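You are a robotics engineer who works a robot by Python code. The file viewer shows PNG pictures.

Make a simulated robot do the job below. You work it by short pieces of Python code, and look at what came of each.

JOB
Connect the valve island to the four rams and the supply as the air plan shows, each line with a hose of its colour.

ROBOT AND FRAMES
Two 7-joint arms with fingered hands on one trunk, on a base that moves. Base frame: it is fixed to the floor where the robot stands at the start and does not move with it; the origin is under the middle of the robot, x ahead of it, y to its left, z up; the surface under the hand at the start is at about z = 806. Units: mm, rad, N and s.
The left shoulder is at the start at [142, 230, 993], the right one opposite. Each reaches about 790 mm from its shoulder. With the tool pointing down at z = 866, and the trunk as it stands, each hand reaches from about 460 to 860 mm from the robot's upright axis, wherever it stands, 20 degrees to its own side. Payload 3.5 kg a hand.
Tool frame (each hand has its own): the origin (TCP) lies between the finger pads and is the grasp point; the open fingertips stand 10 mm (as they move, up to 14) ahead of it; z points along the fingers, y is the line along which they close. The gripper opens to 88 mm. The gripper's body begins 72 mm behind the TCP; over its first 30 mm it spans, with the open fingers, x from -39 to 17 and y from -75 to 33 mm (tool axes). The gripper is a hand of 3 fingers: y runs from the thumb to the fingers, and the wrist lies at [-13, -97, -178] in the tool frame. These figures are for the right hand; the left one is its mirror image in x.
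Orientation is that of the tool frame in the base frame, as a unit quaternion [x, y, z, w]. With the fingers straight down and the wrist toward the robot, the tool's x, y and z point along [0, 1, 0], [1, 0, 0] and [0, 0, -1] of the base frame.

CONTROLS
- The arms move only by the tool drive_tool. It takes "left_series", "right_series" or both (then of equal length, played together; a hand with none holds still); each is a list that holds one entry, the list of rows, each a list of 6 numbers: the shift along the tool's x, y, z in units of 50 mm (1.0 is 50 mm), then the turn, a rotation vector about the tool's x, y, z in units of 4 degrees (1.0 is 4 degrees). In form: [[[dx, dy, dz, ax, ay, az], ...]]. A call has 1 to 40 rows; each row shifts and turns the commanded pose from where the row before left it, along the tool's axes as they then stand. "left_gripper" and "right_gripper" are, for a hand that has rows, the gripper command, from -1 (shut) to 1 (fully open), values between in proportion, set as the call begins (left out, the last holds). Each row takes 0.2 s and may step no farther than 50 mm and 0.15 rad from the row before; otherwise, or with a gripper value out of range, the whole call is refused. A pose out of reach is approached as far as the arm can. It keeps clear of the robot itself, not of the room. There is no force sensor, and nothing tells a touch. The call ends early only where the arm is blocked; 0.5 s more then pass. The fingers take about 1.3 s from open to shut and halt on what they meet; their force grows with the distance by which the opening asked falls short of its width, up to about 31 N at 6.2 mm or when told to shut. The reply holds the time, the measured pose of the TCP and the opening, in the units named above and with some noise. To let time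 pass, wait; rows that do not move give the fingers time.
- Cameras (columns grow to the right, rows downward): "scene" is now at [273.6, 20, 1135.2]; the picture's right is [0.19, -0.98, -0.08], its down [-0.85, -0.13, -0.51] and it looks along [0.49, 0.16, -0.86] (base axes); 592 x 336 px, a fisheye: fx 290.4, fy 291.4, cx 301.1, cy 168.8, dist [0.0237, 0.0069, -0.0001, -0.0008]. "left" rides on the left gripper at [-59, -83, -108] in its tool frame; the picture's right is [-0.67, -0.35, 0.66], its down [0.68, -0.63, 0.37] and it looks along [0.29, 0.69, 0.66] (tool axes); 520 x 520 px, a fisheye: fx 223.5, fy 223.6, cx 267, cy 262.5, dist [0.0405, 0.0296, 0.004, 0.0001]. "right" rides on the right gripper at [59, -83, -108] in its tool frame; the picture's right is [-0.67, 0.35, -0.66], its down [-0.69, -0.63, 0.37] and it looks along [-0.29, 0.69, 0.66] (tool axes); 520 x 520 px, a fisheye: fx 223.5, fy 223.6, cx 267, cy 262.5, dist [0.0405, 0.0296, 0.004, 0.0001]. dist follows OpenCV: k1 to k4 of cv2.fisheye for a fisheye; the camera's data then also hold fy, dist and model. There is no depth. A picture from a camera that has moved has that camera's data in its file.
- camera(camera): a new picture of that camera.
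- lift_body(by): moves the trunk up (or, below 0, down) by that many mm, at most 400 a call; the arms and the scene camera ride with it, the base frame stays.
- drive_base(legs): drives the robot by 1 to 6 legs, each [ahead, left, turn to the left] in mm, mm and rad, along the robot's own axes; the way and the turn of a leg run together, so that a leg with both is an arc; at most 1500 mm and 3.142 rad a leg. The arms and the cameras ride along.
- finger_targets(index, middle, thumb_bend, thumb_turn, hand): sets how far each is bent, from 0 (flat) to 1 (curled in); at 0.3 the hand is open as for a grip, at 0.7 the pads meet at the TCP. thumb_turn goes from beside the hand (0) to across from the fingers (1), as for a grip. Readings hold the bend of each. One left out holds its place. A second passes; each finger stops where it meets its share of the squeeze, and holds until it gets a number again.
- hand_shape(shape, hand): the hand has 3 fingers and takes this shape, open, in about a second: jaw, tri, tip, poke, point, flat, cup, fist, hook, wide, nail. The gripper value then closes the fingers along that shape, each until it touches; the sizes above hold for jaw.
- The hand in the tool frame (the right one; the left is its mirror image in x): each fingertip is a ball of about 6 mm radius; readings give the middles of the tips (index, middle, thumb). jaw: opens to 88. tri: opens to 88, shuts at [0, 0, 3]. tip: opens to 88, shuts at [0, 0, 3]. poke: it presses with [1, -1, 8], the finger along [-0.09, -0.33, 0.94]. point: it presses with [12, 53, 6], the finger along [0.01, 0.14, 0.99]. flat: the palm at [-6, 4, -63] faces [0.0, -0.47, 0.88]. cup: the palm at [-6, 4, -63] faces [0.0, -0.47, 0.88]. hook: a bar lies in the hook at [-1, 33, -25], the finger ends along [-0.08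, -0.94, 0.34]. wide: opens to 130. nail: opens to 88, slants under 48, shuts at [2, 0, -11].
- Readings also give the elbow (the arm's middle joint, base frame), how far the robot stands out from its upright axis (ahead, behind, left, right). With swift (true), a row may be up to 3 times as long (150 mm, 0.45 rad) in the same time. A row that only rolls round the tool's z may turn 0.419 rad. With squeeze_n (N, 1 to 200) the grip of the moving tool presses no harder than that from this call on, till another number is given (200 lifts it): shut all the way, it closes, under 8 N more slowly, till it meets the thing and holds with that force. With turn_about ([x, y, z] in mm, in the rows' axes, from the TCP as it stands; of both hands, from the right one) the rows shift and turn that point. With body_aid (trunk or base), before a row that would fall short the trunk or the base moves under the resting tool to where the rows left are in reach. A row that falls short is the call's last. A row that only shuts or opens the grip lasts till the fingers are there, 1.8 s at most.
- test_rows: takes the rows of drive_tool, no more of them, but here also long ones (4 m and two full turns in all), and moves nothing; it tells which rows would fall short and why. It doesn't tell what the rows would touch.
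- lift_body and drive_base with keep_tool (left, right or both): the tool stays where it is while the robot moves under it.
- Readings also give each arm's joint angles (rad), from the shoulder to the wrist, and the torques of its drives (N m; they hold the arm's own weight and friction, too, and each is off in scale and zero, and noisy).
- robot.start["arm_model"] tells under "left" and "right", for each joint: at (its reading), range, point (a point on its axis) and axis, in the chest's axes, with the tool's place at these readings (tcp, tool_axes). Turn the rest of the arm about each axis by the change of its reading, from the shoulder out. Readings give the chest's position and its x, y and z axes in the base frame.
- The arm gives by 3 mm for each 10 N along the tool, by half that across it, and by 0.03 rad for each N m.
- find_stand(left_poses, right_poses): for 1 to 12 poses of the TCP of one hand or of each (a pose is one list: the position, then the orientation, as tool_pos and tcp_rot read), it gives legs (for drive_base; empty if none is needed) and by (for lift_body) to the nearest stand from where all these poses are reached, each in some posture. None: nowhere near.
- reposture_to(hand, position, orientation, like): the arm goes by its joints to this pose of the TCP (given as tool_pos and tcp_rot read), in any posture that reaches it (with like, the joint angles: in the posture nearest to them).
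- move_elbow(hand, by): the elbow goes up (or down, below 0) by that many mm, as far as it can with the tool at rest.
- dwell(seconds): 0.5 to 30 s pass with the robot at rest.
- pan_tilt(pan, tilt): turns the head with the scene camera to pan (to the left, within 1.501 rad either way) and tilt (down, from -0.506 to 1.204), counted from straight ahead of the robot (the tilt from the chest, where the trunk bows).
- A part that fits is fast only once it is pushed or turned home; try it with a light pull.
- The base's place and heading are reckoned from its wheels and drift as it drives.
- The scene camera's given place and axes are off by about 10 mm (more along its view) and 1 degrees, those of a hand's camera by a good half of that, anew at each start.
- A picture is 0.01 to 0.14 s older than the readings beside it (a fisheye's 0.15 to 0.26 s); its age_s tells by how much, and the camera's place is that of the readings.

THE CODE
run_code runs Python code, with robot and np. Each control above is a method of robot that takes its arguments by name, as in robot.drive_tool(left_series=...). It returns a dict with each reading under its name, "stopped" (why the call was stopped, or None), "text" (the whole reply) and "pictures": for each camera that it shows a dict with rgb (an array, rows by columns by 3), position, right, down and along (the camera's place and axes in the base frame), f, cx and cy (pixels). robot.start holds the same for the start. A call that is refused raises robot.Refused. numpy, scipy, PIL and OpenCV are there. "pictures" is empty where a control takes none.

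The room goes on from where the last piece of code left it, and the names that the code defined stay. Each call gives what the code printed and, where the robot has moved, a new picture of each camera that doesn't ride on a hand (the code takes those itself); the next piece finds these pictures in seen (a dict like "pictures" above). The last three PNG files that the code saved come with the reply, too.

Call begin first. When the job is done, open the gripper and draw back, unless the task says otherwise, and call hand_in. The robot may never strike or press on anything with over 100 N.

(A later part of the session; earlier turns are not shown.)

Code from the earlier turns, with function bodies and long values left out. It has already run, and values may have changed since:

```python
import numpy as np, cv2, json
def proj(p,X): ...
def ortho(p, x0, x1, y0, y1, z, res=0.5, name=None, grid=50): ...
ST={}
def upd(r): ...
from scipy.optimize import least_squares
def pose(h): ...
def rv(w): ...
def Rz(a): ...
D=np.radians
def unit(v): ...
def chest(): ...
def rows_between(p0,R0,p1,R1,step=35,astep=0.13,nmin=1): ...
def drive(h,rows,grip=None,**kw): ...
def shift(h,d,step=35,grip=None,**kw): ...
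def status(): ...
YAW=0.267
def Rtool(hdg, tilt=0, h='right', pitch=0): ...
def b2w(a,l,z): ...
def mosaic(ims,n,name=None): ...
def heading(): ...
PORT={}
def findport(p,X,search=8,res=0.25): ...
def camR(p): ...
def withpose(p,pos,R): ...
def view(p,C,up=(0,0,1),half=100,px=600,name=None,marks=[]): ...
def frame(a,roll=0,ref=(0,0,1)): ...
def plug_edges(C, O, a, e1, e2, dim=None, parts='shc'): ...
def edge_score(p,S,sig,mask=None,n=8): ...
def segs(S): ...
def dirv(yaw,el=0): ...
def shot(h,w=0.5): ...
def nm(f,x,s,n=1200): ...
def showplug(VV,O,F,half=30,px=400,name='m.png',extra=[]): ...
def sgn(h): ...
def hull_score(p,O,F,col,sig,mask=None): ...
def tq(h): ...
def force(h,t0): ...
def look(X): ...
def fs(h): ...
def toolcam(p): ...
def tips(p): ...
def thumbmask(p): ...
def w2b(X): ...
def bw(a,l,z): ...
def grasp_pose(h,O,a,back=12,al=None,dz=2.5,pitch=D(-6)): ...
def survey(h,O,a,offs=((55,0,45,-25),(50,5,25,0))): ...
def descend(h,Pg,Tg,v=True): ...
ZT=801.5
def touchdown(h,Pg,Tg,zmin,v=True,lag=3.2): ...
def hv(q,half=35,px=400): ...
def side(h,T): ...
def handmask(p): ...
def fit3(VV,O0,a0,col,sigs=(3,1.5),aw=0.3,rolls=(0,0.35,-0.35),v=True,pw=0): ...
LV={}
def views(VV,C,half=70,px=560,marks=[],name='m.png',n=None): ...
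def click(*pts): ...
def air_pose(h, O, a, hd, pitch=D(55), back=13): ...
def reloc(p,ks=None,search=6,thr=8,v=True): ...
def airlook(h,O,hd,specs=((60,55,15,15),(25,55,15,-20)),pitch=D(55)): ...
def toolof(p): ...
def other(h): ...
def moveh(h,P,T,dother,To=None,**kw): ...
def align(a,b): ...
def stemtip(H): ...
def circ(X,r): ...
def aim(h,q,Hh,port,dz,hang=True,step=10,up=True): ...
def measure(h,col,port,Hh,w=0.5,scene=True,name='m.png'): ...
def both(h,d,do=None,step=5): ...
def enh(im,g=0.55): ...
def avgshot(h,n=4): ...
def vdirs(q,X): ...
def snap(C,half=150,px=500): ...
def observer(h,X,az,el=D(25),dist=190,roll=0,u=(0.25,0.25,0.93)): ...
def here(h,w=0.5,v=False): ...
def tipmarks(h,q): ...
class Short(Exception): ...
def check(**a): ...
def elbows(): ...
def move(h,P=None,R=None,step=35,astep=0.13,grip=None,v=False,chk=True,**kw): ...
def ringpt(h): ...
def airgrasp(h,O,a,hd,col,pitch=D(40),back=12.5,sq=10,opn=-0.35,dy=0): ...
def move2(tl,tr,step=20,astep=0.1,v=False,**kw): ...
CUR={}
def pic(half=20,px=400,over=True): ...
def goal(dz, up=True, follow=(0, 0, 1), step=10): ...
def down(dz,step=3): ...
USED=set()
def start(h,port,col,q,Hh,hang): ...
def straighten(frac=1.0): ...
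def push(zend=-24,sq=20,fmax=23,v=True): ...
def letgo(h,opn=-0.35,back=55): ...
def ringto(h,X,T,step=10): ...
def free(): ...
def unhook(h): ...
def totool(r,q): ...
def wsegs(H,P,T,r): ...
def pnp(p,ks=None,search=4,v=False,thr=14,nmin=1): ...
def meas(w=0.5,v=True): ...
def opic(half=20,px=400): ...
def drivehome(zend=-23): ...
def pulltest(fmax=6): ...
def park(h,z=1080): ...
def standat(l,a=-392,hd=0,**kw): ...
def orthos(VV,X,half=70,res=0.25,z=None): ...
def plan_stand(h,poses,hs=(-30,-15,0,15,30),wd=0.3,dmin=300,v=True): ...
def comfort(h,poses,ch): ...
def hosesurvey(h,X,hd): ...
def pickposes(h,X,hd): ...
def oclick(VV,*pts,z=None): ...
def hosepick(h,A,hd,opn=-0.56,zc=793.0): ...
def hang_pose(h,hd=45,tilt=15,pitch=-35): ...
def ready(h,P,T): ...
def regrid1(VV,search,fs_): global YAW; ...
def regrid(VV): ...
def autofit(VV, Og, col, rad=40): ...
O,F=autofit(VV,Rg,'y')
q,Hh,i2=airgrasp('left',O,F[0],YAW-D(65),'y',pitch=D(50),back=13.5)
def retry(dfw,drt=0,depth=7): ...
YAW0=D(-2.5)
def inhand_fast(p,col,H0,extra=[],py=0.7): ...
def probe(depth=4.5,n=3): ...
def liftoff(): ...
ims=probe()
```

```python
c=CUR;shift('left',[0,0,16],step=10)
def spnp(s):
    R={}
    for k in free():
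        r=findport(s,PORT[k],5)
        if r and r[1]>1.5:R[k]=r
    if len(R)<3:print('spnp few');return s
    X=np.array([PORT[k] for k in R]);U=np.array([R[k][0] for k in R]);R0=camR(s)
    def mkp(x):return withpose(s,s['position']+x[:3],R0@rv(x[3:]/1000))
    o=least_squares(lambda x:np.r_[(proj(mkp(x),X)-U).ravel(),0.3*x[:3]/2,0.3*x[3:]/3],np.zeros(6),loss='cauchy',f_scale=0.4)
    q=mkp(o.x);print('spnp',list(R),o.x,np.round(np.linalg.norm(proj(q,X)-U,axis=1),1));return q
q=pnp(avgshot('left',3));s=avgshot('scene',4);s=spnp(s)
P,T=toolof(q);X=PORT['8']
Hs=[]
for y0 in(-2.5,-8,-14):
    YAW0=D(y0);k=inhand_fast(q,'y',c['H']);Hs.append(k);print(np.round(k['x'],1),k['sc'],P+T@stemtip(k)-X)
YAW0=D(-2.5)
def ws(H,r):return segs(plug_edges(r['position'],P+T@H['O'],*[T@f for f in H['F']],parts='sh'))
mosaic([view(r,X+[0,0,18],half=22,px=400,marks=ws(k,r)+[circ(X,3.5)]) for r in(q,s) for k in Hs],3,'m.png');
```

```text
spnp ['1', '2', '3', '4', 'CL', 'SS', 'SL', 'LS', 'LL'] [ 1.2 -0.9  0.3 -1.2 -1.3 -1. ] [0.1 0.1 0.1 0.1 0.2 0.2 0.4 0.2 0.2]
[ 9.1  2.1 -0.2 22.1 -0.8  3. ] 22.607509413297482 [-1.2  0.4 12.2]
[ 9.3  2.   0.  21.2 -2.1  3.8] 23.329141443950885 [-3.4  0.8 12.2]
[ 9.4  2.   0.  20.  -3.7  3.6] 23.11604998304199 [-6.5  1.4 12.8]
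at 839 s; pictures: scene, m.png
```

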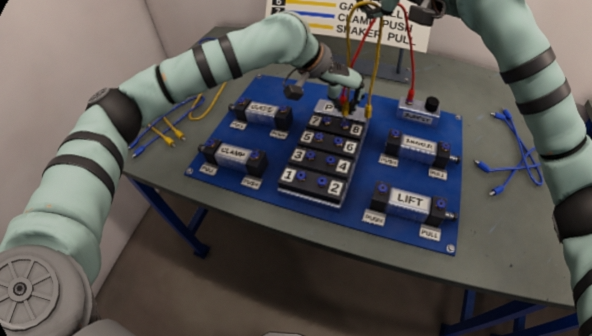

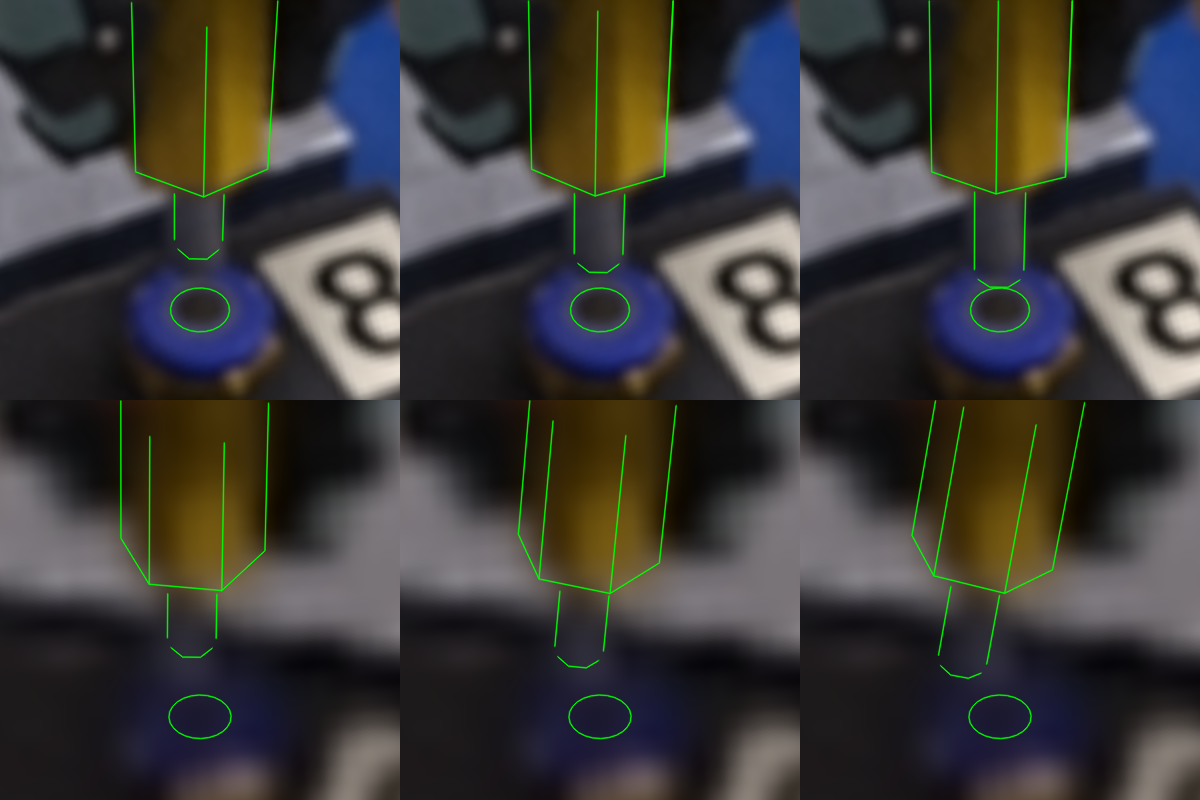

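```python
YAW0=D(-10.5);CUR['H']=Hs[1];meas()
ims=probe();mosaic(ims,3,'m.png');fs('left')
```

```text
t843 n9 along 9.2 up 2.4 pitch 82 yaw -10 sc 24 | lean fw -7 rt -3 | tip fw -3.7 rt -0.8 z 12.4
t845 n7 along 9.9 up 2.5 pitch 81 yaw -11 sc 22 | lean fw -1 rt 1 | tip fw 0.2 rt 0.9 z 3.2
t848 n7 along 9.9 up 1.7 pitch 81 yaw -10 sc 24 | lean fw -1 rt 2 | tip fw 1.5 rt 1.1 z -4.0
probe: hand z -3.8 F [-1.8  0.9 -1.4]
left w 1.1 [0.66, 0.71, 0.67, 1.0] [[-10.3, 6.7, 4.2], [7.2, 4.8, 2.1], [4.6, -8.6, 1.6]]
at 848 s; pictures: scene, m.png
```

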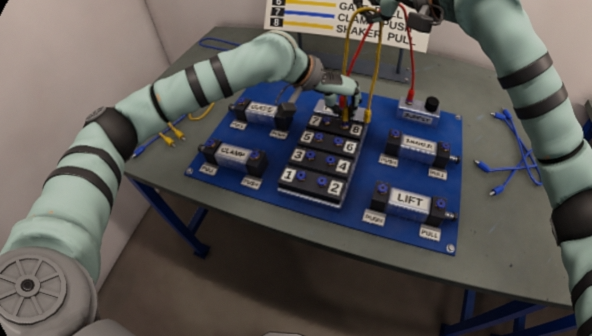

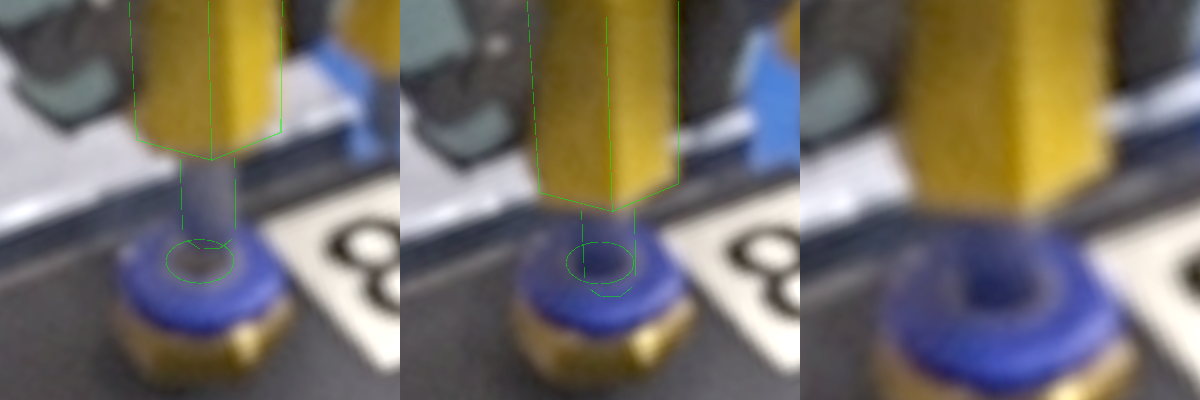

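```python
def drivehome(zend=-23,sq=200):
    c=CUR;h=c['h']
    down(c['zc']+12,step=4);c['zc']=-12
    drive(h,rows_between(*pose(h),pose(h)[0]+[0,0,-1],pose(h)[1]),-1,squeeze_n=sq)
    shift(h,[0,0,zend+13],step=5);print('home: z %.1f'%(pose(h)[0][2]-c['z0']),'F',force(h,c['t0']))
    shift(h,[0,0,7],step=10);c['zc']=zend+7;meas();fs(h)
    return [pic(),pic(over=False)]+([opic()] if c.get('obs') else [])
ims=drivehome(sq=22)
if CUR['e'][2]<-13.3:ims+=pulltest()
mosaic(ims,3,'m.png');
```

```text
home: z -16.1 F [  4.3  -1.6 -15.5]
t852 n7 along 8.5 up 3.3 pitch 84 yaw -11 sc 22 | lean fw 1 rt -1 | tip fw 1.1 rt 0.8 z -13.9
left w 0.3 [0.65, 0.73, 0.67, 1.0] [[-8.0, 8.0, 4.8], [7.1, 0.8, -0.1], [3.8, -8.0, 0.7]]
 pull z -15.4 Fz 2.2; pull z -15.3 Fz 8.2;t854 n7 along 9.0 up 3.0 pitch 84 yaw -11 sc 22 | lean fw 1 rt -1 | tip fw 1.2 rt 1.0 z -14.2
at 855 s; pictures: scene, m.png
```

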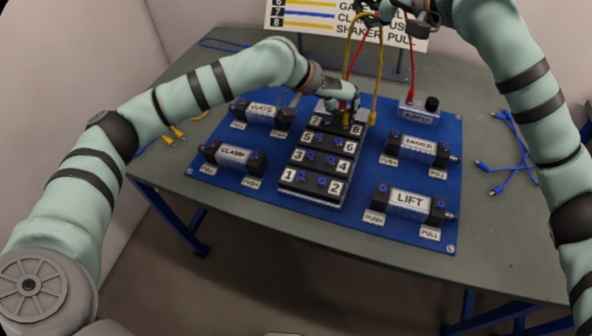

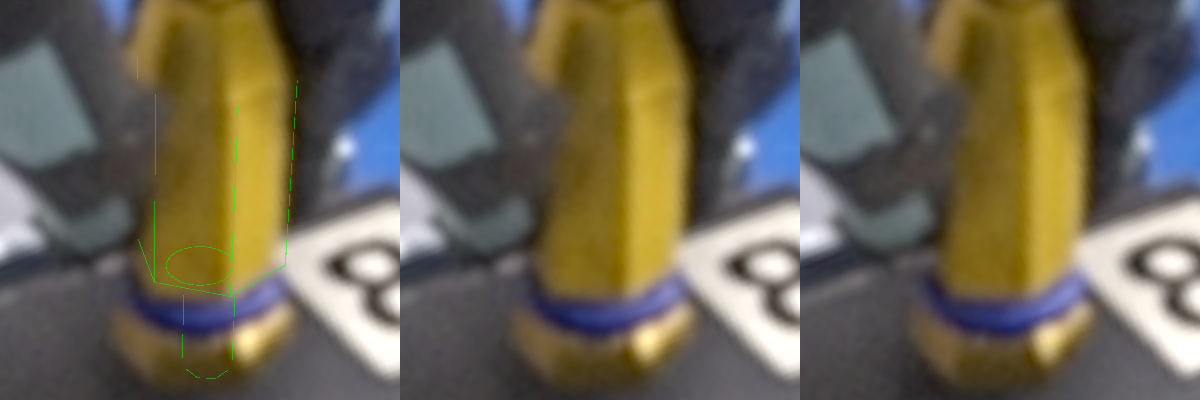

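```python
letgo('left');USED.add('8');print(w2b(ringpt('right')),ringpt('right')[2])
shift('left',Rz(YAW)@[-40,0,25])
ringto('right',bw(150,-110,1103),hang_pose('right',60))
Fg=ringpt('right')+[0,0,-228]+45*dirv(YAW-D(55));print(Fg,w2b(Fg))
VV=airlook('left',Fg+[0,0,20],YAW-D(60),specs=((80,35,15,5),(55,45,15,-25)),pitch=D(50));VV=[pnp(q) for q in VV]
O,F=autofit(VV,Fg,'y');print(w2b(O));showplug(VV,O,F,half=60);
```

```text
[157.3 -61.7   0. ] 1100.757103749986
[595.5 -66.7 873.9] [ 176.  -145.9    0. ]
coarse [595.5 -62.7 861.9] 2.15
fit3 [591.5 -64.6 864.8] a [0.0, 0.02, -1.0] score 33.0
[ 172.7 -142.8    0. ]
at 867 s; pictures: scene, m.png
```

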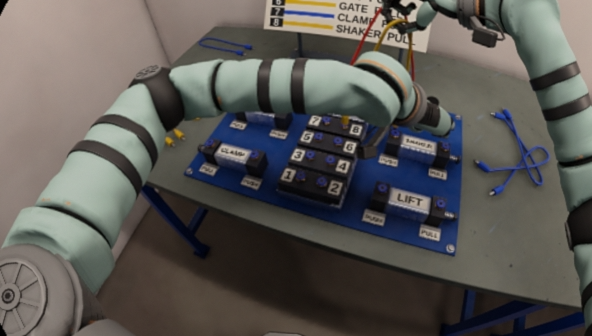

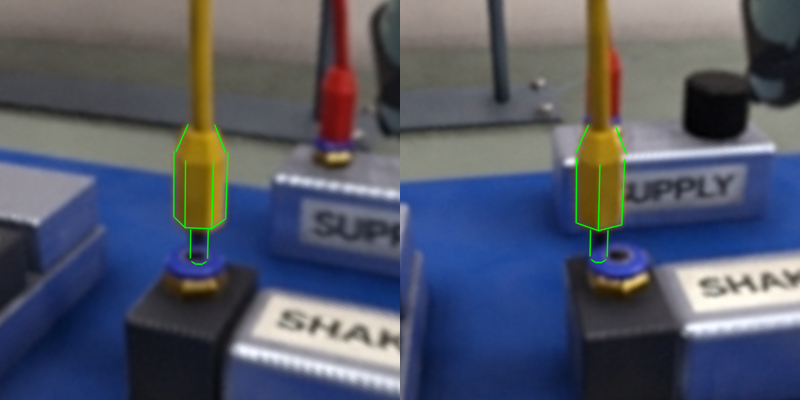

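```python
shift('right',[0,0,7]);upd(robot.dwell(seconds=1))
VV=airlook('left',O+[0,0,25],YAW-D(60),specs=((55,45,15,-25),(75,40,15,10)),pitch=D(50));VV=[pnp(q) for q in VV]
O,F=autofit(VV,O+[0,0,8],'y',rad=20);ims=showplug(VV,O,F,name=None)
YAW0=D(-2.5)
q,Hh,i2=airgrasp('left',O,F[0],YAW-D(60),'y',pitch=D(42),back=13.5)
mosaic(ims+i2,4,'m.png');
```

```text
coarse [611.5 -76.6 876.8] 2.28
fit3 [611.6 -75.4 876.3] a [0.0, 0.01, -1.0] score 31.3
grasp err [-0.3 -0.4 -0.4] n 1
left w 10.1 [0.69, 0.69, 0.61, 1.0] [[-7.6, 5.6, 4.2], [8.7, 7.5, 2.6], [-0.6, -16.1, 3.0]]
inhand along 10.4 up -3.2 y 0.3 pitch 47.4 yaw 3.3 roll 9 score 19.5 tip [-17.6  -1.7  23. ] w 8.7
at 882 s; pictures: scene, m.png
```

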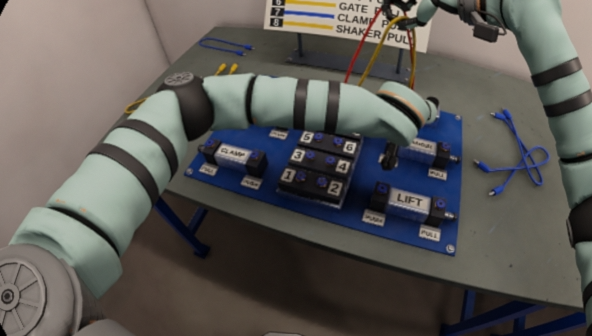

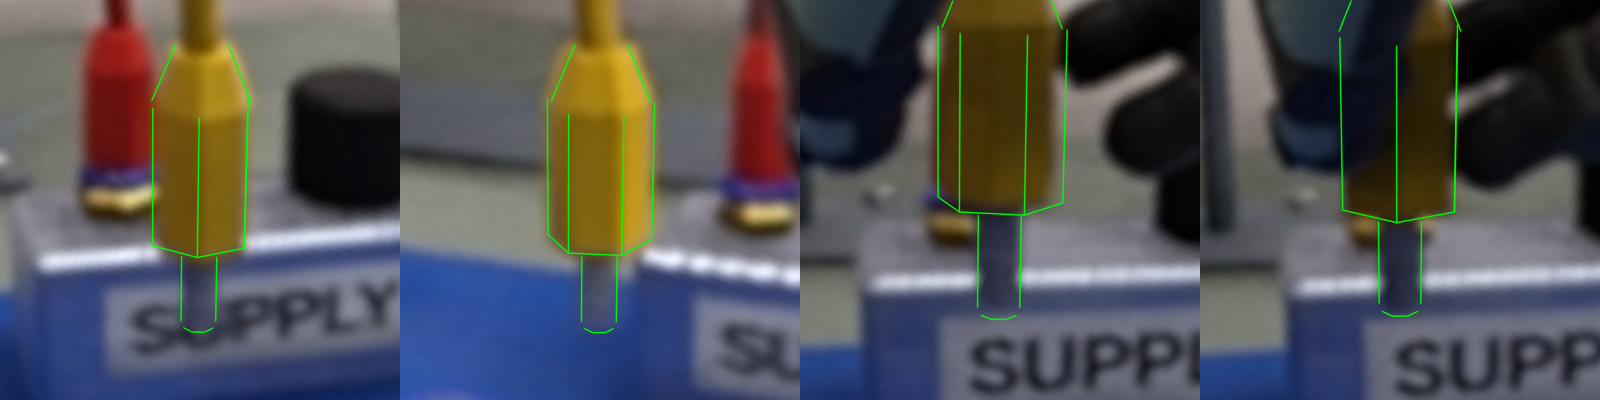

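```python
import inspect
status()
```

```text
clock 882.3; robot x, y, heading [2.3, -258.2, 0.273]; chest position [30.7, -248.2, 1105.5]; trunk travel left (down, up) [-185.0, 270.0]; stands out [659.0, 260.0, 357.0, 344.0]; 
left [609.4, -77.2, 890.8] [0.842, 0.349, 0.379, -0.162] w 8.7 q [1.475, 0.593, -1.3, 1.621, 0.75, -1.286, 0.635] el [283.2, 132.3, 1054.2]
right [562.2, -26.7, 1097.1] [0.079, 0.943, 0.31, -0.086] w 0.0 q [1.372, 0.424, -0.41, 1.353, 1.791, -1.19, 0.113] el [436.1, -415.9, 1030.4]
at 882 s; pictures: none, as the robot has not moved
```

```python
start('left','SL','y',q,Hh,None)
shift('left',[0,0,20],step=10)
ringto('right',bw(150,-125,1100),pose('right')[1])
unhook('right')
ims=[]
snap(bw(150,-130,950),220,500)
meas()
goal(22,step=15)
meas()
ims+=[pic(40),pic()]
mosaic(ims,3,'m.png');status()
```

```text
t891 n2 along 10.1 up -3.3 pitch 49 yaw -2 sc 18 | lean fw -0 rt -8 | tip fw -47.8 rt -95.2 z 23.7
t893 n2 along 9.7 up -2.8 pitch 40 yaw -2 sc 18 | lean fw -7 rt 5 | tip fw -3.3 rt 2.7 z 22.0
Traceback (most recent call last):
  File "code117", line 11, in <module>
    mosaic(ims,3,'m.png');status()
    ~~~~~~^^^^^^^^^^^^^^^
  File "code13", line 15, in mosaic
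    M=np.vstack([np.hstack(ims[i:i+n]) for i in range(0,len(ims),n)])
                 ~~~~~~~~~^^^^^^^^^^^^
ValueError: all the input array dimensions except for the concatenation axis must match exactly, but along dimension 0, the array at index 0 has size 500 and the array at index 1 has size 400
at 893 s; pictures: scene
```

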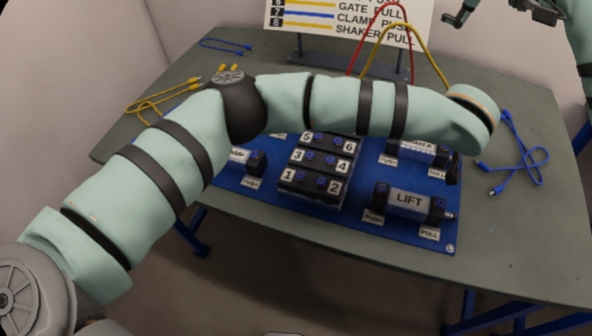

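```python
mosaic([pic(60),pic(),enh(cv2.resize(CUR['q']['rgb'],(400,400)),0.7)],3,'m.png');status()
```

```text
clock 893.3; robot x, y, heading [2.3, -258.2, 0.273]; chest position [29.7, -248.7, 1105.9]; trunk travel left (down, up) [-185.0, 270.0]; stands out [631.0, 260.0, 306.0, 385.0]; 
left [610.6, -179.2, 909.5] [0.86, 0.368, 0.33, -0.124] w 6.8 q [1.566, 0.353, -1.248, 1.464, 0.887, -1.377, 0.714] el [313.8, 62.3, 1059.9]
right [568.6, -83.5, 1138.4] [0.079, 0.943, 0.31, -0.086] w 50.7 q [1.389, 0.564, -0.358, 1.421, 1.932, -1.293, 0.18] el [440.7, -454.4, 1047.3]
at 893 s; pictures: m.png
```

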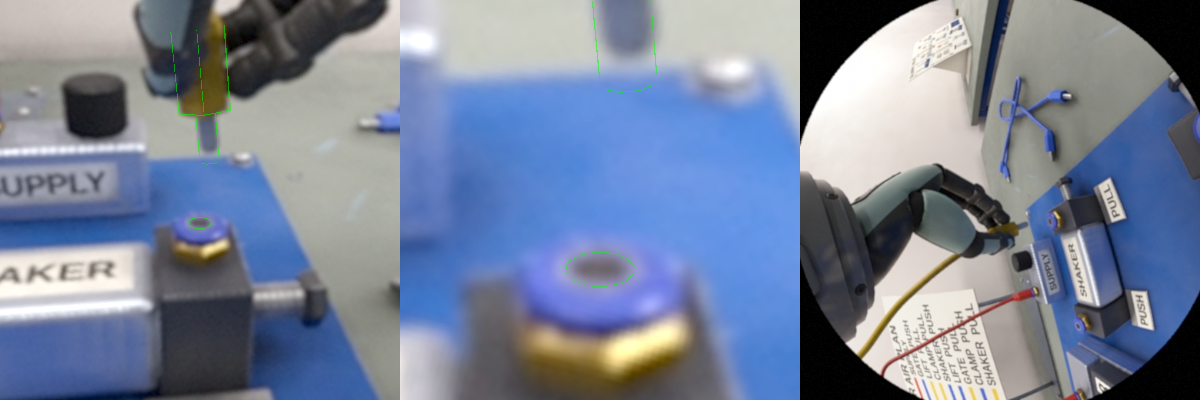

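```python
for az in (50,65,80,95):
  for el in (25,35):
    P,T=observer('right',PORT['SL']+[0,0,8],YAW+D(az),D(el),200)
    c,Q=comfort('right',[(P,T)],chest())
    print(az,el,w2b(P),c,None if Q is None else np.round(Q[0],2))
```

```text
50 25 [ 191.2 -353.9    0. ] 0.4709952881433851 [ 0.9  1.1 -0.8  1.7  0.1 -0.   1. ]
50 35 [ 203.1 -339.7    0. ] 0.24975793536283797 [ 1.2  1.2 -1.   1.7  0.9 -0.2  0.5]
65 25 [ 215.9 -342.3    0. ] 1.1966407332348368 [ 1.   1.  -0.7  1.4  2.8 -0.5 -1.5]
65 35 [ 223.8 -325.5    0. ] 1.3150418718205792 [ 1.3  1.1 -1.1  1.4  2.8 -0.4 -1.4]
80 25 [ 236.8 -324.7    0. ] 1.617855492419348 [ 1.1  0.7 -0.5  0.9  2.8 -1.2 -1.3]
80 35 [ 240.  -306.4    0. ] 1.4870005267871433 [ 1.3  0.8 -0.8  1.   2.8 -1.  -1.3]
95 25 [ 252.4 -302.3    0. ] 99 None
95 35 [ 250.8 -283.8    0. ] 99 None
at 893 s; pictures: none, as the robot has not moved
```

```python
P,T=observer('right',PORT['SL']+[0,0,8],YAW+D(52),D(32),200);print(P,w2b(P))
p0,T0=pose('right')
move('right',bw(150,-340,1130),T0,grip=-1)
ready('right',P+[0,0,90],T);move('right',P,T)
CUR['obs']=True
meas()
mosaic([pic(30),opic(30),enh(cv2.resize(CUR['r']['rgb'],(400,400)),0.7)],3,'m.png');status()
```

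```text
[ 673.6 -249.2  974. ] [ 202.6 -342.6    0. ]
LOW ELBOW right [350.2, -551.5, 903.4]
t903 n2 along 9.8 up -3.3 pitch 44 yaw 3 sc 39 | lean fw -1 rt 6 | tip fw 0.4 rt 3.3 z 22.3
clock 902.6; robot x, y, heading [2.3, -258.2, 0.273]; chest position [29.5, -249.2, 1105.6]; trunk travel left (down, up) [-185.0, 270.0]; stands out [665.0, 260.0, 306.0, 453.0]; 
left [610.7, -179.5, 909.5] [0.86, 0.368, 0.33, -0.124] w 6.9 q [1.566, 0.353, -1.248, 1.464, 0.887, -1.377, 0.712] el [313.0, 59.0, 1059.9]
right [674.3, -250.4, 973.6] [0.229, 0.894, 0.336, 0.19] w 0.1 q [0.738, 0.602, -0.073, 1.693, 1.398, -0.89, -0.337] el [350.2, -551.5, 903.4]
at 903 s; pictures: scene, m.png
```

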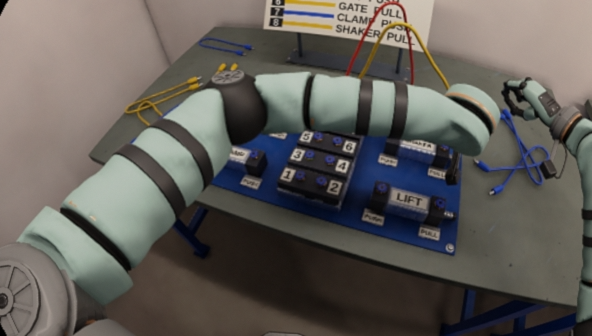

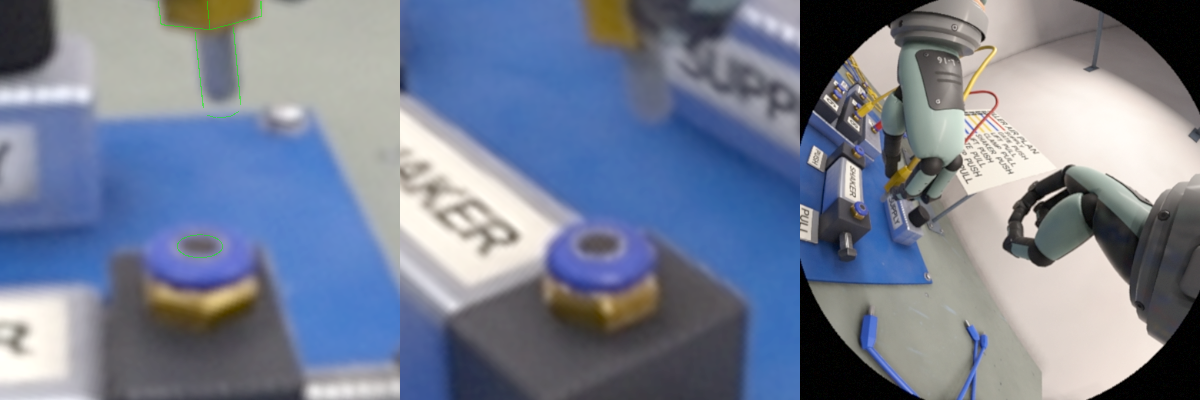

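```python
VV=[CUR['q'],CUR['r']]
P,T=toolof(CUR['q']);Hh=CUR['H'];Ow=P+T@Hh['O'];Fw=[T@f for f in Hh['F']]
C=PORT['SL']+[0,0,28]
ims=[enh(view(k,C,half=30,px=600,marks=segs(plug_edges(k['position'],Ow,*Fw))),0.65) for k in VV]
mosaic(ims,2,'m.png')
```

```text
at 903 s; pictures: m.png
```

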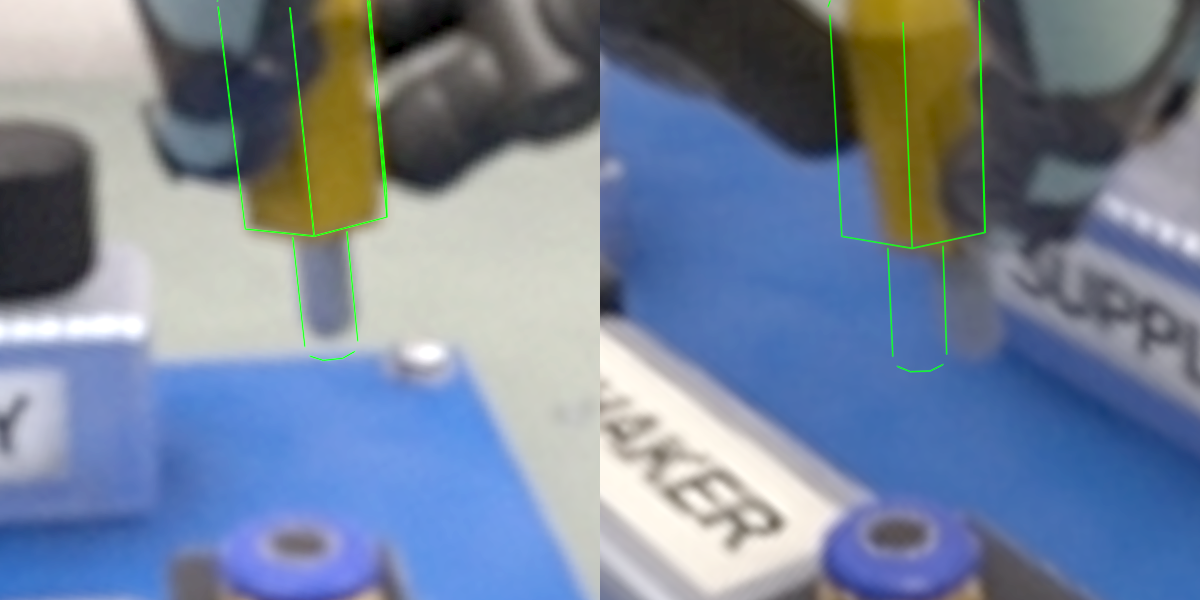

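```python
def refit2(yaws=(-12,0,12,22),ys=(0,2.5)):
    global YAW0
    c=CUR;ex=[totool(c['r'],c['q'])];R=[];y0=YAW0
    for yw in yaws:
        for y in ys:
            H0=dict(c['H']);x=H0['x'].copy();x[4]=D(yw)*15;x[2]=y;H0['x']=x;YAW0=D(yw)
            Hn=inhand_fast(c['q'],c['col'],H0,ex,3);R.append(Hn)
    YAW0=y0;R.sort(key=lambda H:-H['sc'])
    for Hn in R[:4]:x=Hn['x'];print('along %.1f up %.1f y %.1f pitch %.0f yaw %.0f sc %.1f'%(x[0],x[1],x[2],np.degrees(x[3]/15),np.degrees(x[4]/15),Hn['sc']))
    c['H']=R[0];YAW0=R[0]['x'][4]/15
def both_views(dz=None,half=25,px=500):
    c=CUR;P,T=toolof(c['q']);Hh=c['H'];Ow=P+T@Hh['O'];Fw=[T@f for f in Hh['F']];X=PORT[c['port']]
    C=(Ow+X)/2 if dz is None else X+[0,0,dz];out=[];LV.clear();LV['px']=px;LV['n']=2
    for i,k in enumerate([c['q'],c['r']]):
        a=enh(view(k,C,half=half,px=px),0.65);b=view(k,C,half=half,px=px,marks=[circ(X,3.5)]+segs(plug_edges(k['position'],Ow,*Fw)));LV[i]=(k,view.fr)
        m=(b[...,1]>200)&(b[...,0]<60);a[m]=(0.5*a[m]+[0,127,0]).astype(np.uint8);out.append(a)
    return out
import time;t=time.time();refit2();print(time.time()-t)
mosaic(both_views(28,30,600),2,'m.png')
P,T=toolof(CUR['q']);print(P+T@stemtip(CUR['H'])-PORT['SL'],T@CUR['H']['F'][0])
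X=click((326,328),(968,345));print(X-PORT['SL'])
```

```text
along 11.3 up -5.3 y 1.5 pitch 54 yaw 9 sc 45.5
along 11.3 up -5.3 y 1.5 pitch 54 yaw 9 sc 45.5
along 11.3 up -5.3 y 1.5 pitch 53 yaw 9 sc 44.8
along 11.3 up -5.2 y 1.4 pitch 54 yaw 10 sc 44.1
9.90550971031189
[ 8.4 -1.9 22. ] [ 0.2 -0.1 -1. ]
click [ 615.4 -177.3  880.6] [0. 0.]
[ 6.8 -1.8 22.3]
at 903 s; pictures: m.png
```

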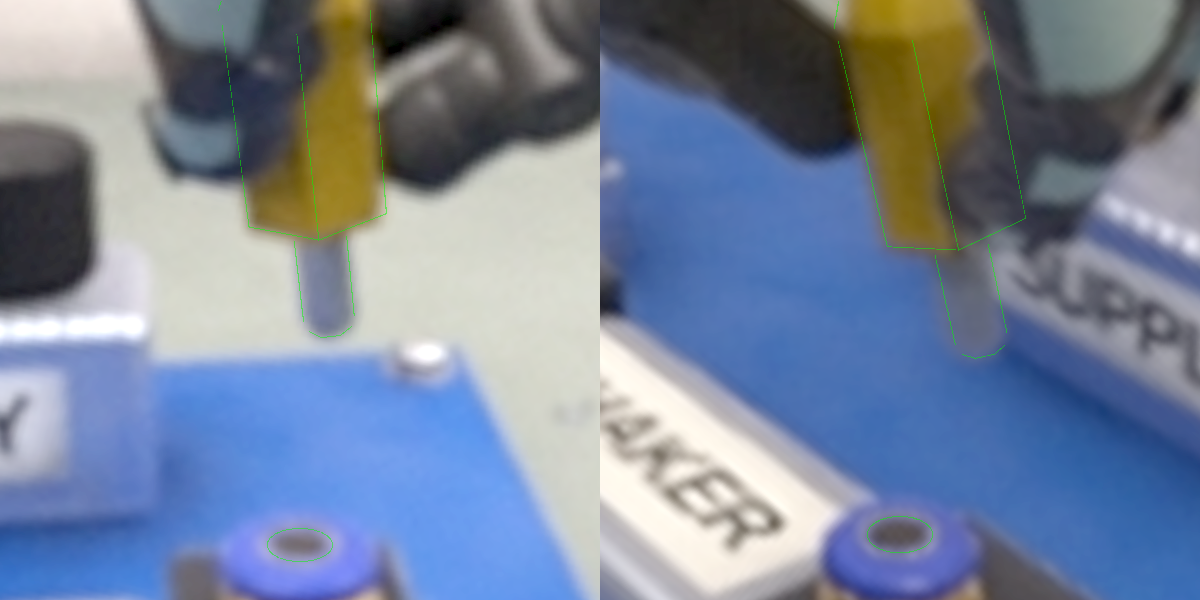

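```python
goal(14,step=15);meas();ims=both_views()
CUR['far']=False
goal(5,up=True);meas();ims+=both_views()
mosaic(ims,2,'m.png');fs('left')
```

```text
LOW ELBOW right [350.2, -551.5, 903.4]
t904 n3 along 11.2 up -5.6 pitch 53 yaw 9 sc 50 | lean fw -0 rt 0 | tip fw 0.8 rt 0.4 z 14.3
LOW ELBOW right [350.2, -551.5, 903.4]
t908 n2 along 11.3 up -5.9 pitch 54 yaw 10 sc 48 | lean fw 1 rt 1 | tip fw 0.2 rt -0.2 z 5.0
left w 7.6 [0.69, 0.7, 0.63, 1.0] [[-7.1, 7.3, 3.0], [7.0, 7.1, 2.2], [-1.0, -13.8, 2.5]]
at 908 s; pictures: scene, m.png
```

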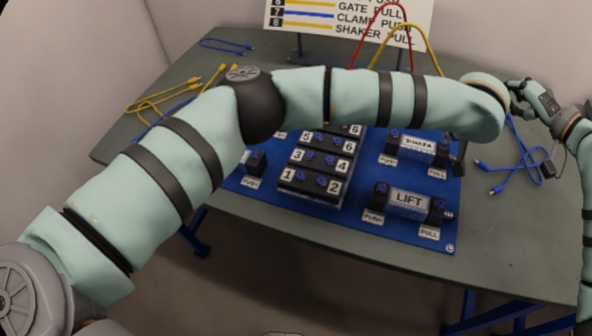

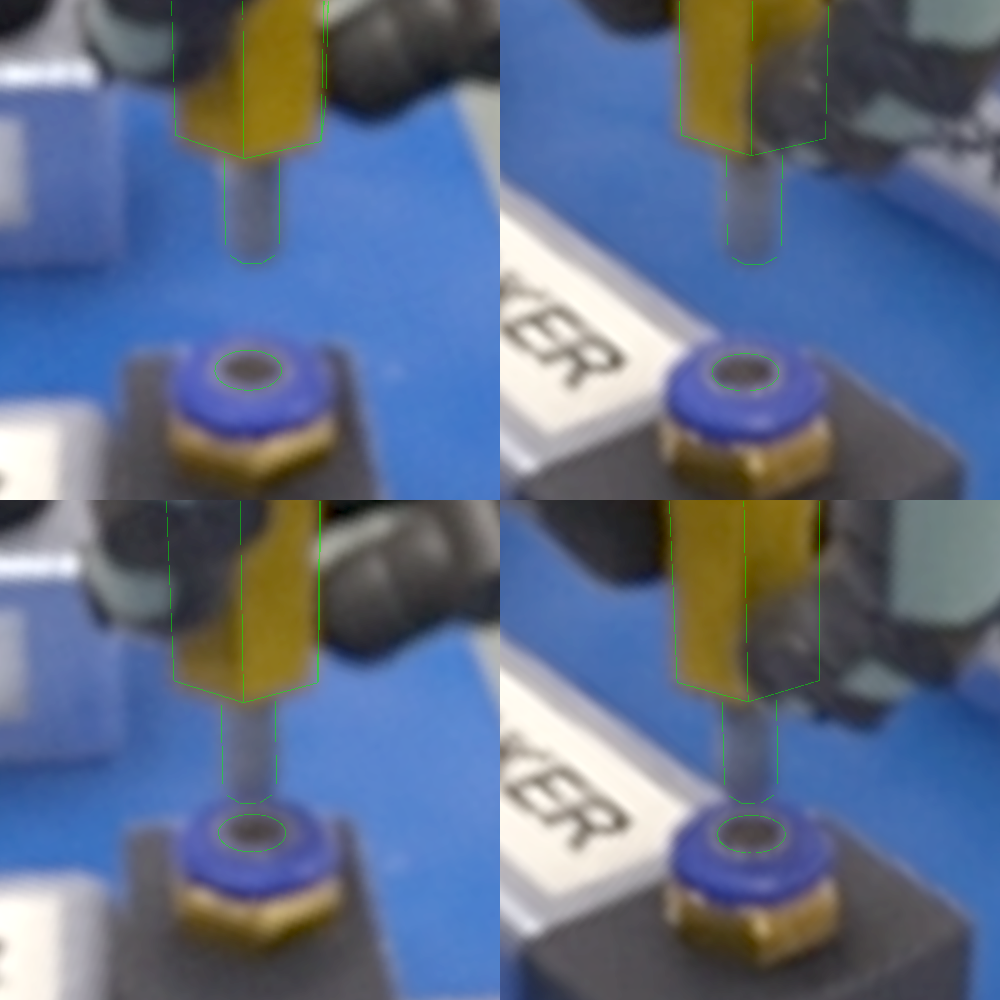

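```python
_=probe();ims=both_views(8,20,400)
if CUR['hz']<-3.2:
    _=drivehome(zend=-23,sq=22);ims+=both_views(8,20,400)
mosaic(ims,4,'m.png')
```

```text
t913 n2 along 11.0 up -6.0 pitch 58 yaw 12 sc 45 | lean fw 5 rt -0 | tip fw 1.5 rt -0.8 z -3.2
probe: hand z -3.4 F [-2.5  1.9 -1.7]
home: z -16.4 F [  0.7   0.1 -14.6]
t917 n2 along 11.2 up -7.3 pitch 61 yaw 8 sc 32 | lean fw 5 rt -5 | tip fw 2.4 rt -2.0 z -13.7
left w 6.2 [0.71, 0.7, 0.63, 1.0] [[-7.0, 5.5, 1.9], [9.0, 5.7, 3.0], [0.0, -12.1, 2.2]]
at 917 s; pictures: scene, m.png
```

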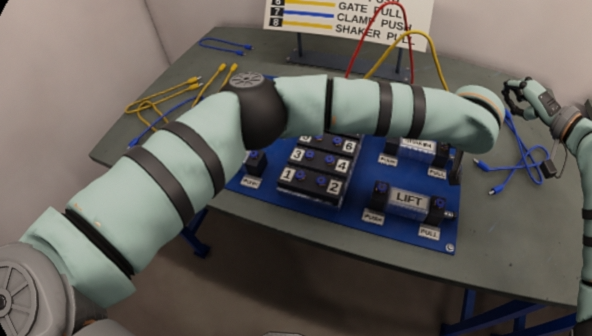

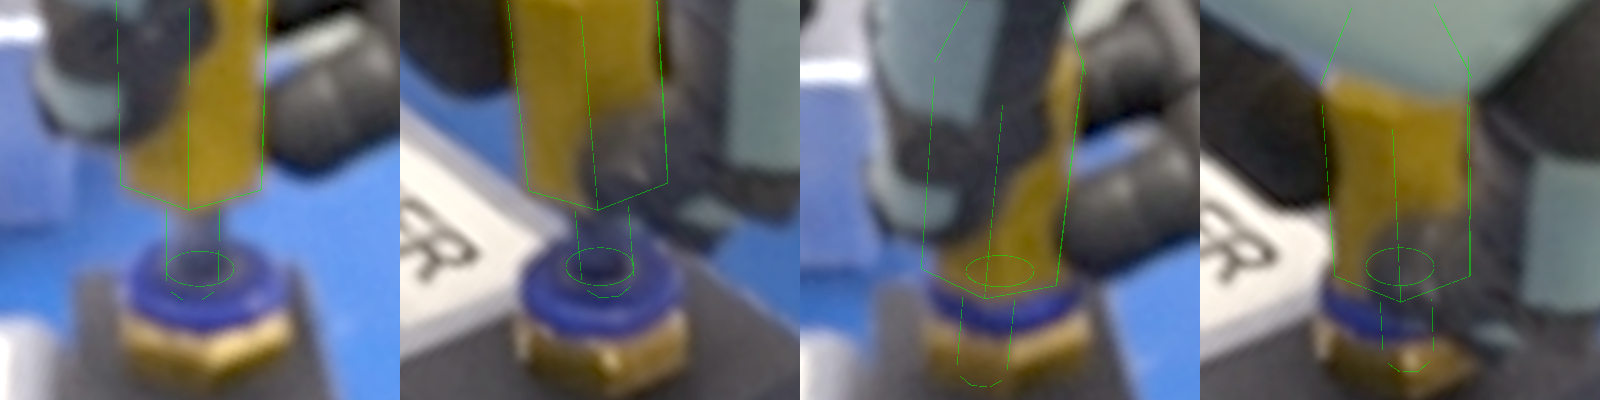

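```python
_=pulltest();ims=both_views(8,20,400)
mosaic(ims,4,'m.png');fs('left')
```

```text
pull z -14.3 Fz 6.9;t918 n2 along 11.1 up -7.3 pitch 61 yaw 8 sc 33 | lean fw 5 rt -5 | tip fw 2.5 rt -2.4 z -14.1
left w 5.1 [0.71, 0.7, 0.64, 1.0] [[-8.0, 4.8, 3.3], [7.8, 6.3, 3.0], [-0.5, -11.4, 2.7]]
at 918 s; pictures: scene, m.png
```

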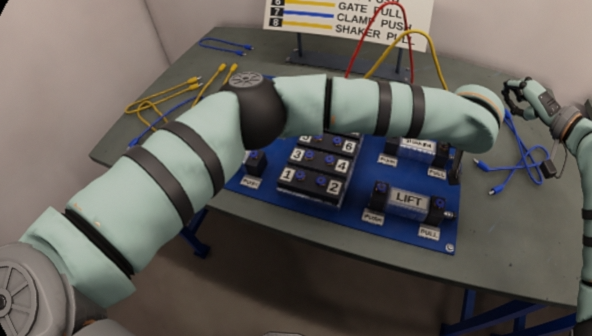

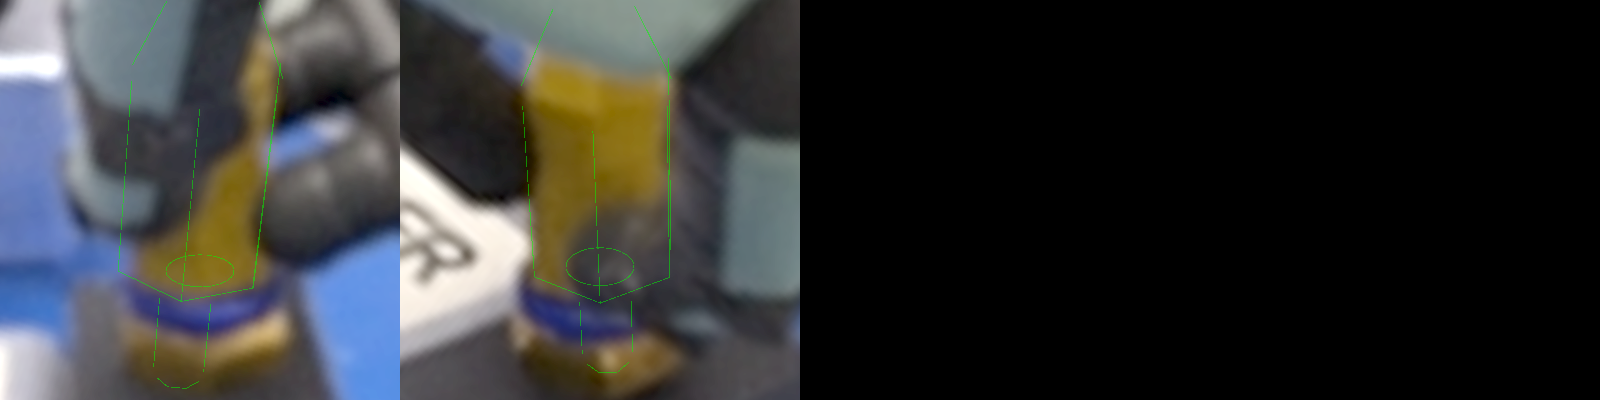

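```python
shift('left',[0,0,2.5]);_=pulltest(10);ims=both_views(8,20,400)
mosaic(ims,2,'m.png');fs('left')
```

```text
pull z -13.1 Fz 7.9; pull z -12.2 Fz 11.9;t920 n2 along 13.8 up -6.6 pitch 60 yaw 10 sc 38 | lean fw 6 rt -3 | tip fw 2.5 rt -1.7 z -13.7
left w 4.9 [0.7, 0.7, 0.64, 1.0] [[-6.8, 5.9, 2.5], [8.2, 7.3, 2.4], [-0.8, -11.0, 0.8]]
at 921 s; pictures: scene, m.png
```

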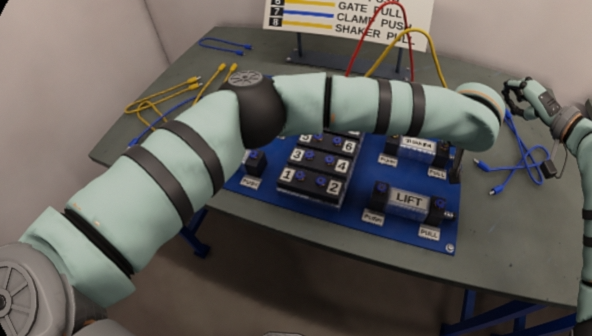

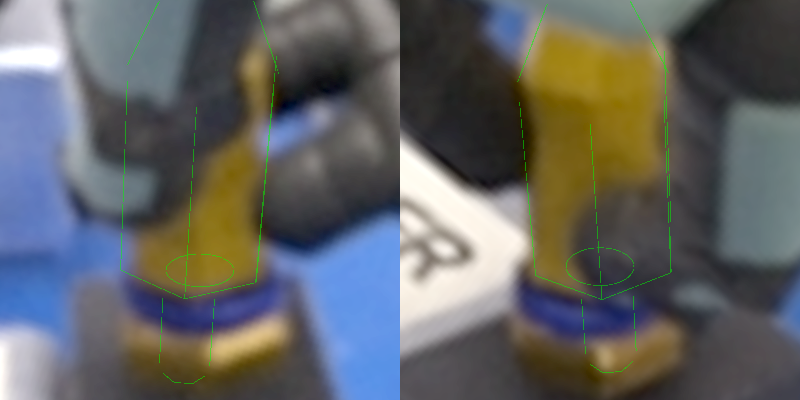

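```python
print(side('left',pose('left')[1]),w2b(pose('left')[0]))
letgo('left',back=40);USED.add('SL')
r=shot('right');ims=[enh(view(r,PORT['SL']+[0,0,10],half=25,px=400),0.65)]
P,T=pose('left');print(w2b(P),P)
move('left',P+80*dirv(YAW+np.pi)+[0,0,50],T)
q=shot('left');ims+=[enh(cv2.resize(q['rgb'],(400,400)),0.7)]
r=shot('right',0);ims+=[enh(cv2.resize(r['rgb'],(400,400)),0.7)]
mosaic(ims,3,'m.png');status()
```

```text
[-0.8 -0.6 -0. ] [ 155.  -257.9    0. ]
LOW ELBOW right [351.6, -554.3, 902.9]
LOW ELBOW right [351.6, -554.3, 902.9]
[ 120.4 -271.9    0. ] [ 575.5 -203.   911.7]
LOW ELBOW right [355.1, -552.8, 906.1]
clock 926.0; robot x, y, heading [2.3, -258.2, 0.273]; chest position [29.6, -249.9, 1104.8]; trunk travel left (down, up) [-185.0, 270.0]; stands out [665.0, 260.0, 299.0, 453.0]; 
left [500.0, -225.9, 962.9] [0.883, 0.341, 0.261, -0.19] w 28.3 q [1.74, 0.33, -1.216, 1.735, 1.403, -1.88, 1.021] el [320.8, 39.7, 1110.1]
right [673.8, -249.0, 974.3] [0.229, 0.893, 0.337, 0.19] w 0.1 q [0.74, 0.602, -0.073, 1.693, 1.398, -0.892, -0.335] el [355.1, -552.8, 906.1]
at 926 s; pictures: scene, m.png
```

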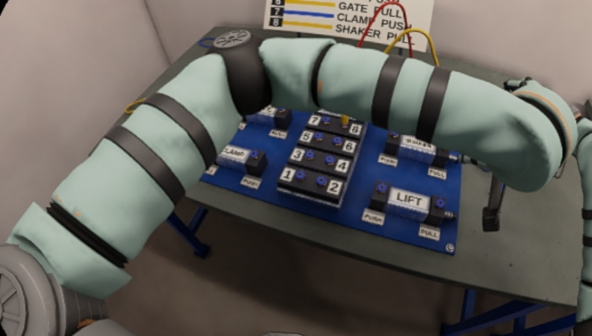

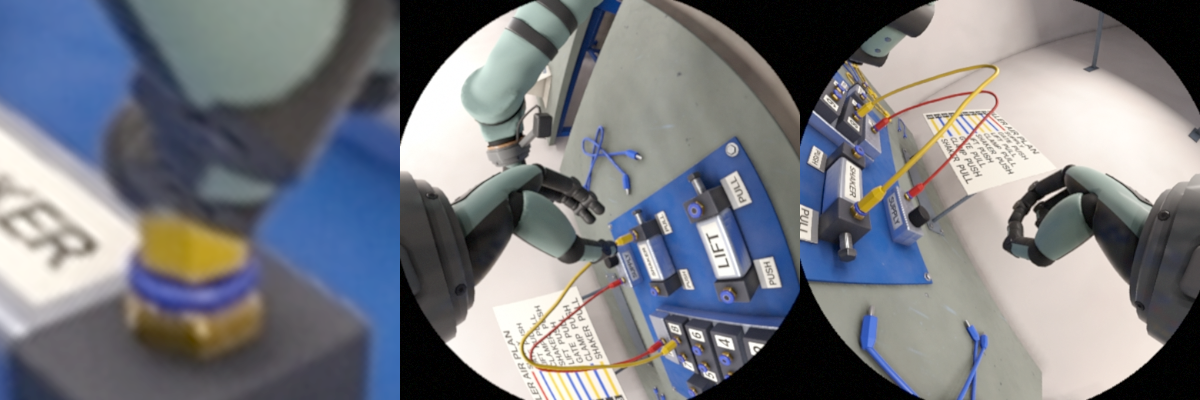

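```python
P,T=pose('left');move('left',b2w(430,130,1060),Rtool(heading()-0.7,0,'left',D(-10)))
move('right',np.array([640,-380,1020.]),Rtool(heading()+0.3,0,'right',D(-10)))
look([700,-400,800])
r=shot('right');s=shot('scene',0)
ims=[enh(cv2.resize(r['rgb'],(700,700)),0.8)]
mosaic(ims,1,'m.png');status()
```

```text
LOW ELBOW right [349.6, -548.6, 907.7]
clock 932.6; robot x, y, heading [2.3, -258.2, 0.273]; chest position [28.4, -249.4, 1104.0]; trunk travel left (down, up) [-185.0, 270.0]; stands out [618.0, 260.0, 550.0, 545.0]; 
left [378.3, -18.6, 1059.7] [0.838, 0.539, 0.046, 0.075] w 28.3 q [1.318, 1.351, -0.597, 2.372, 1.812, -1.41, 1.114] el [118.5, 273.7, 1137.1]
right [639.9, -382.0, 1019.6] [0.478, 0.874, 0.077, 0.044] w 0.1 q [0.906, 1.059, -0.138, 1.845, 1.581, -1.696, 0.826] el [377.9, -638.2, 1019.1]
at 933 s; pictures: scene, m.png
```

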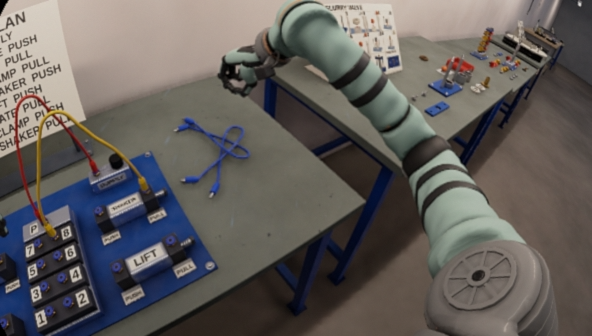

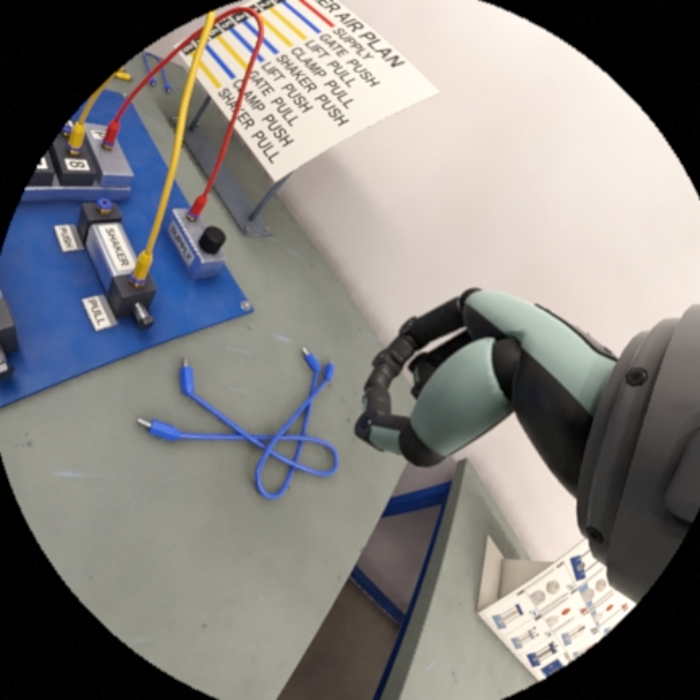

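```python
a=ortho(r,560,880,-540,-220,ZT+3,0.5)
move('right',np.array([720,-440,900.]),Rtool(heading()+0.3,0,'right',D(-15)))
r2=shot('right')
b=ortho(r2,560,880,-540,-220,ZT+3,0.5)
mosaic([enh(a,0.8),enh(b,0.8)],2,'m.png');status()
```

```text
clock 934.5; robot x, y, heading [2.3, -258.2, 0.273]; chest position [28.8, -249.4, 1103.6]; trunk travel left (down, up) [-185.0, 270.0]; stands out [677.0, 260.0, 550.0, 515.0]; 
left [378.5, -18.7, 1059.6] [0.838, 0.539, 0.046, 0.075] w 28.3 q [1.319, 1.351, -0.595, 2.372, 1.813, -1.412, 1.115] el [119.3, 279.7, 1134.2]
right [720.6, -439.0, 900.0] [0.472, 0.872, 0.113, 0.059] w 0.1 q [0.726, 0.867, -0.026, 1.475, 1.365, -1.29, 0.211] el [353.0, -619.8, 952.9]
at 934 s; pictures: scene, m.png
```

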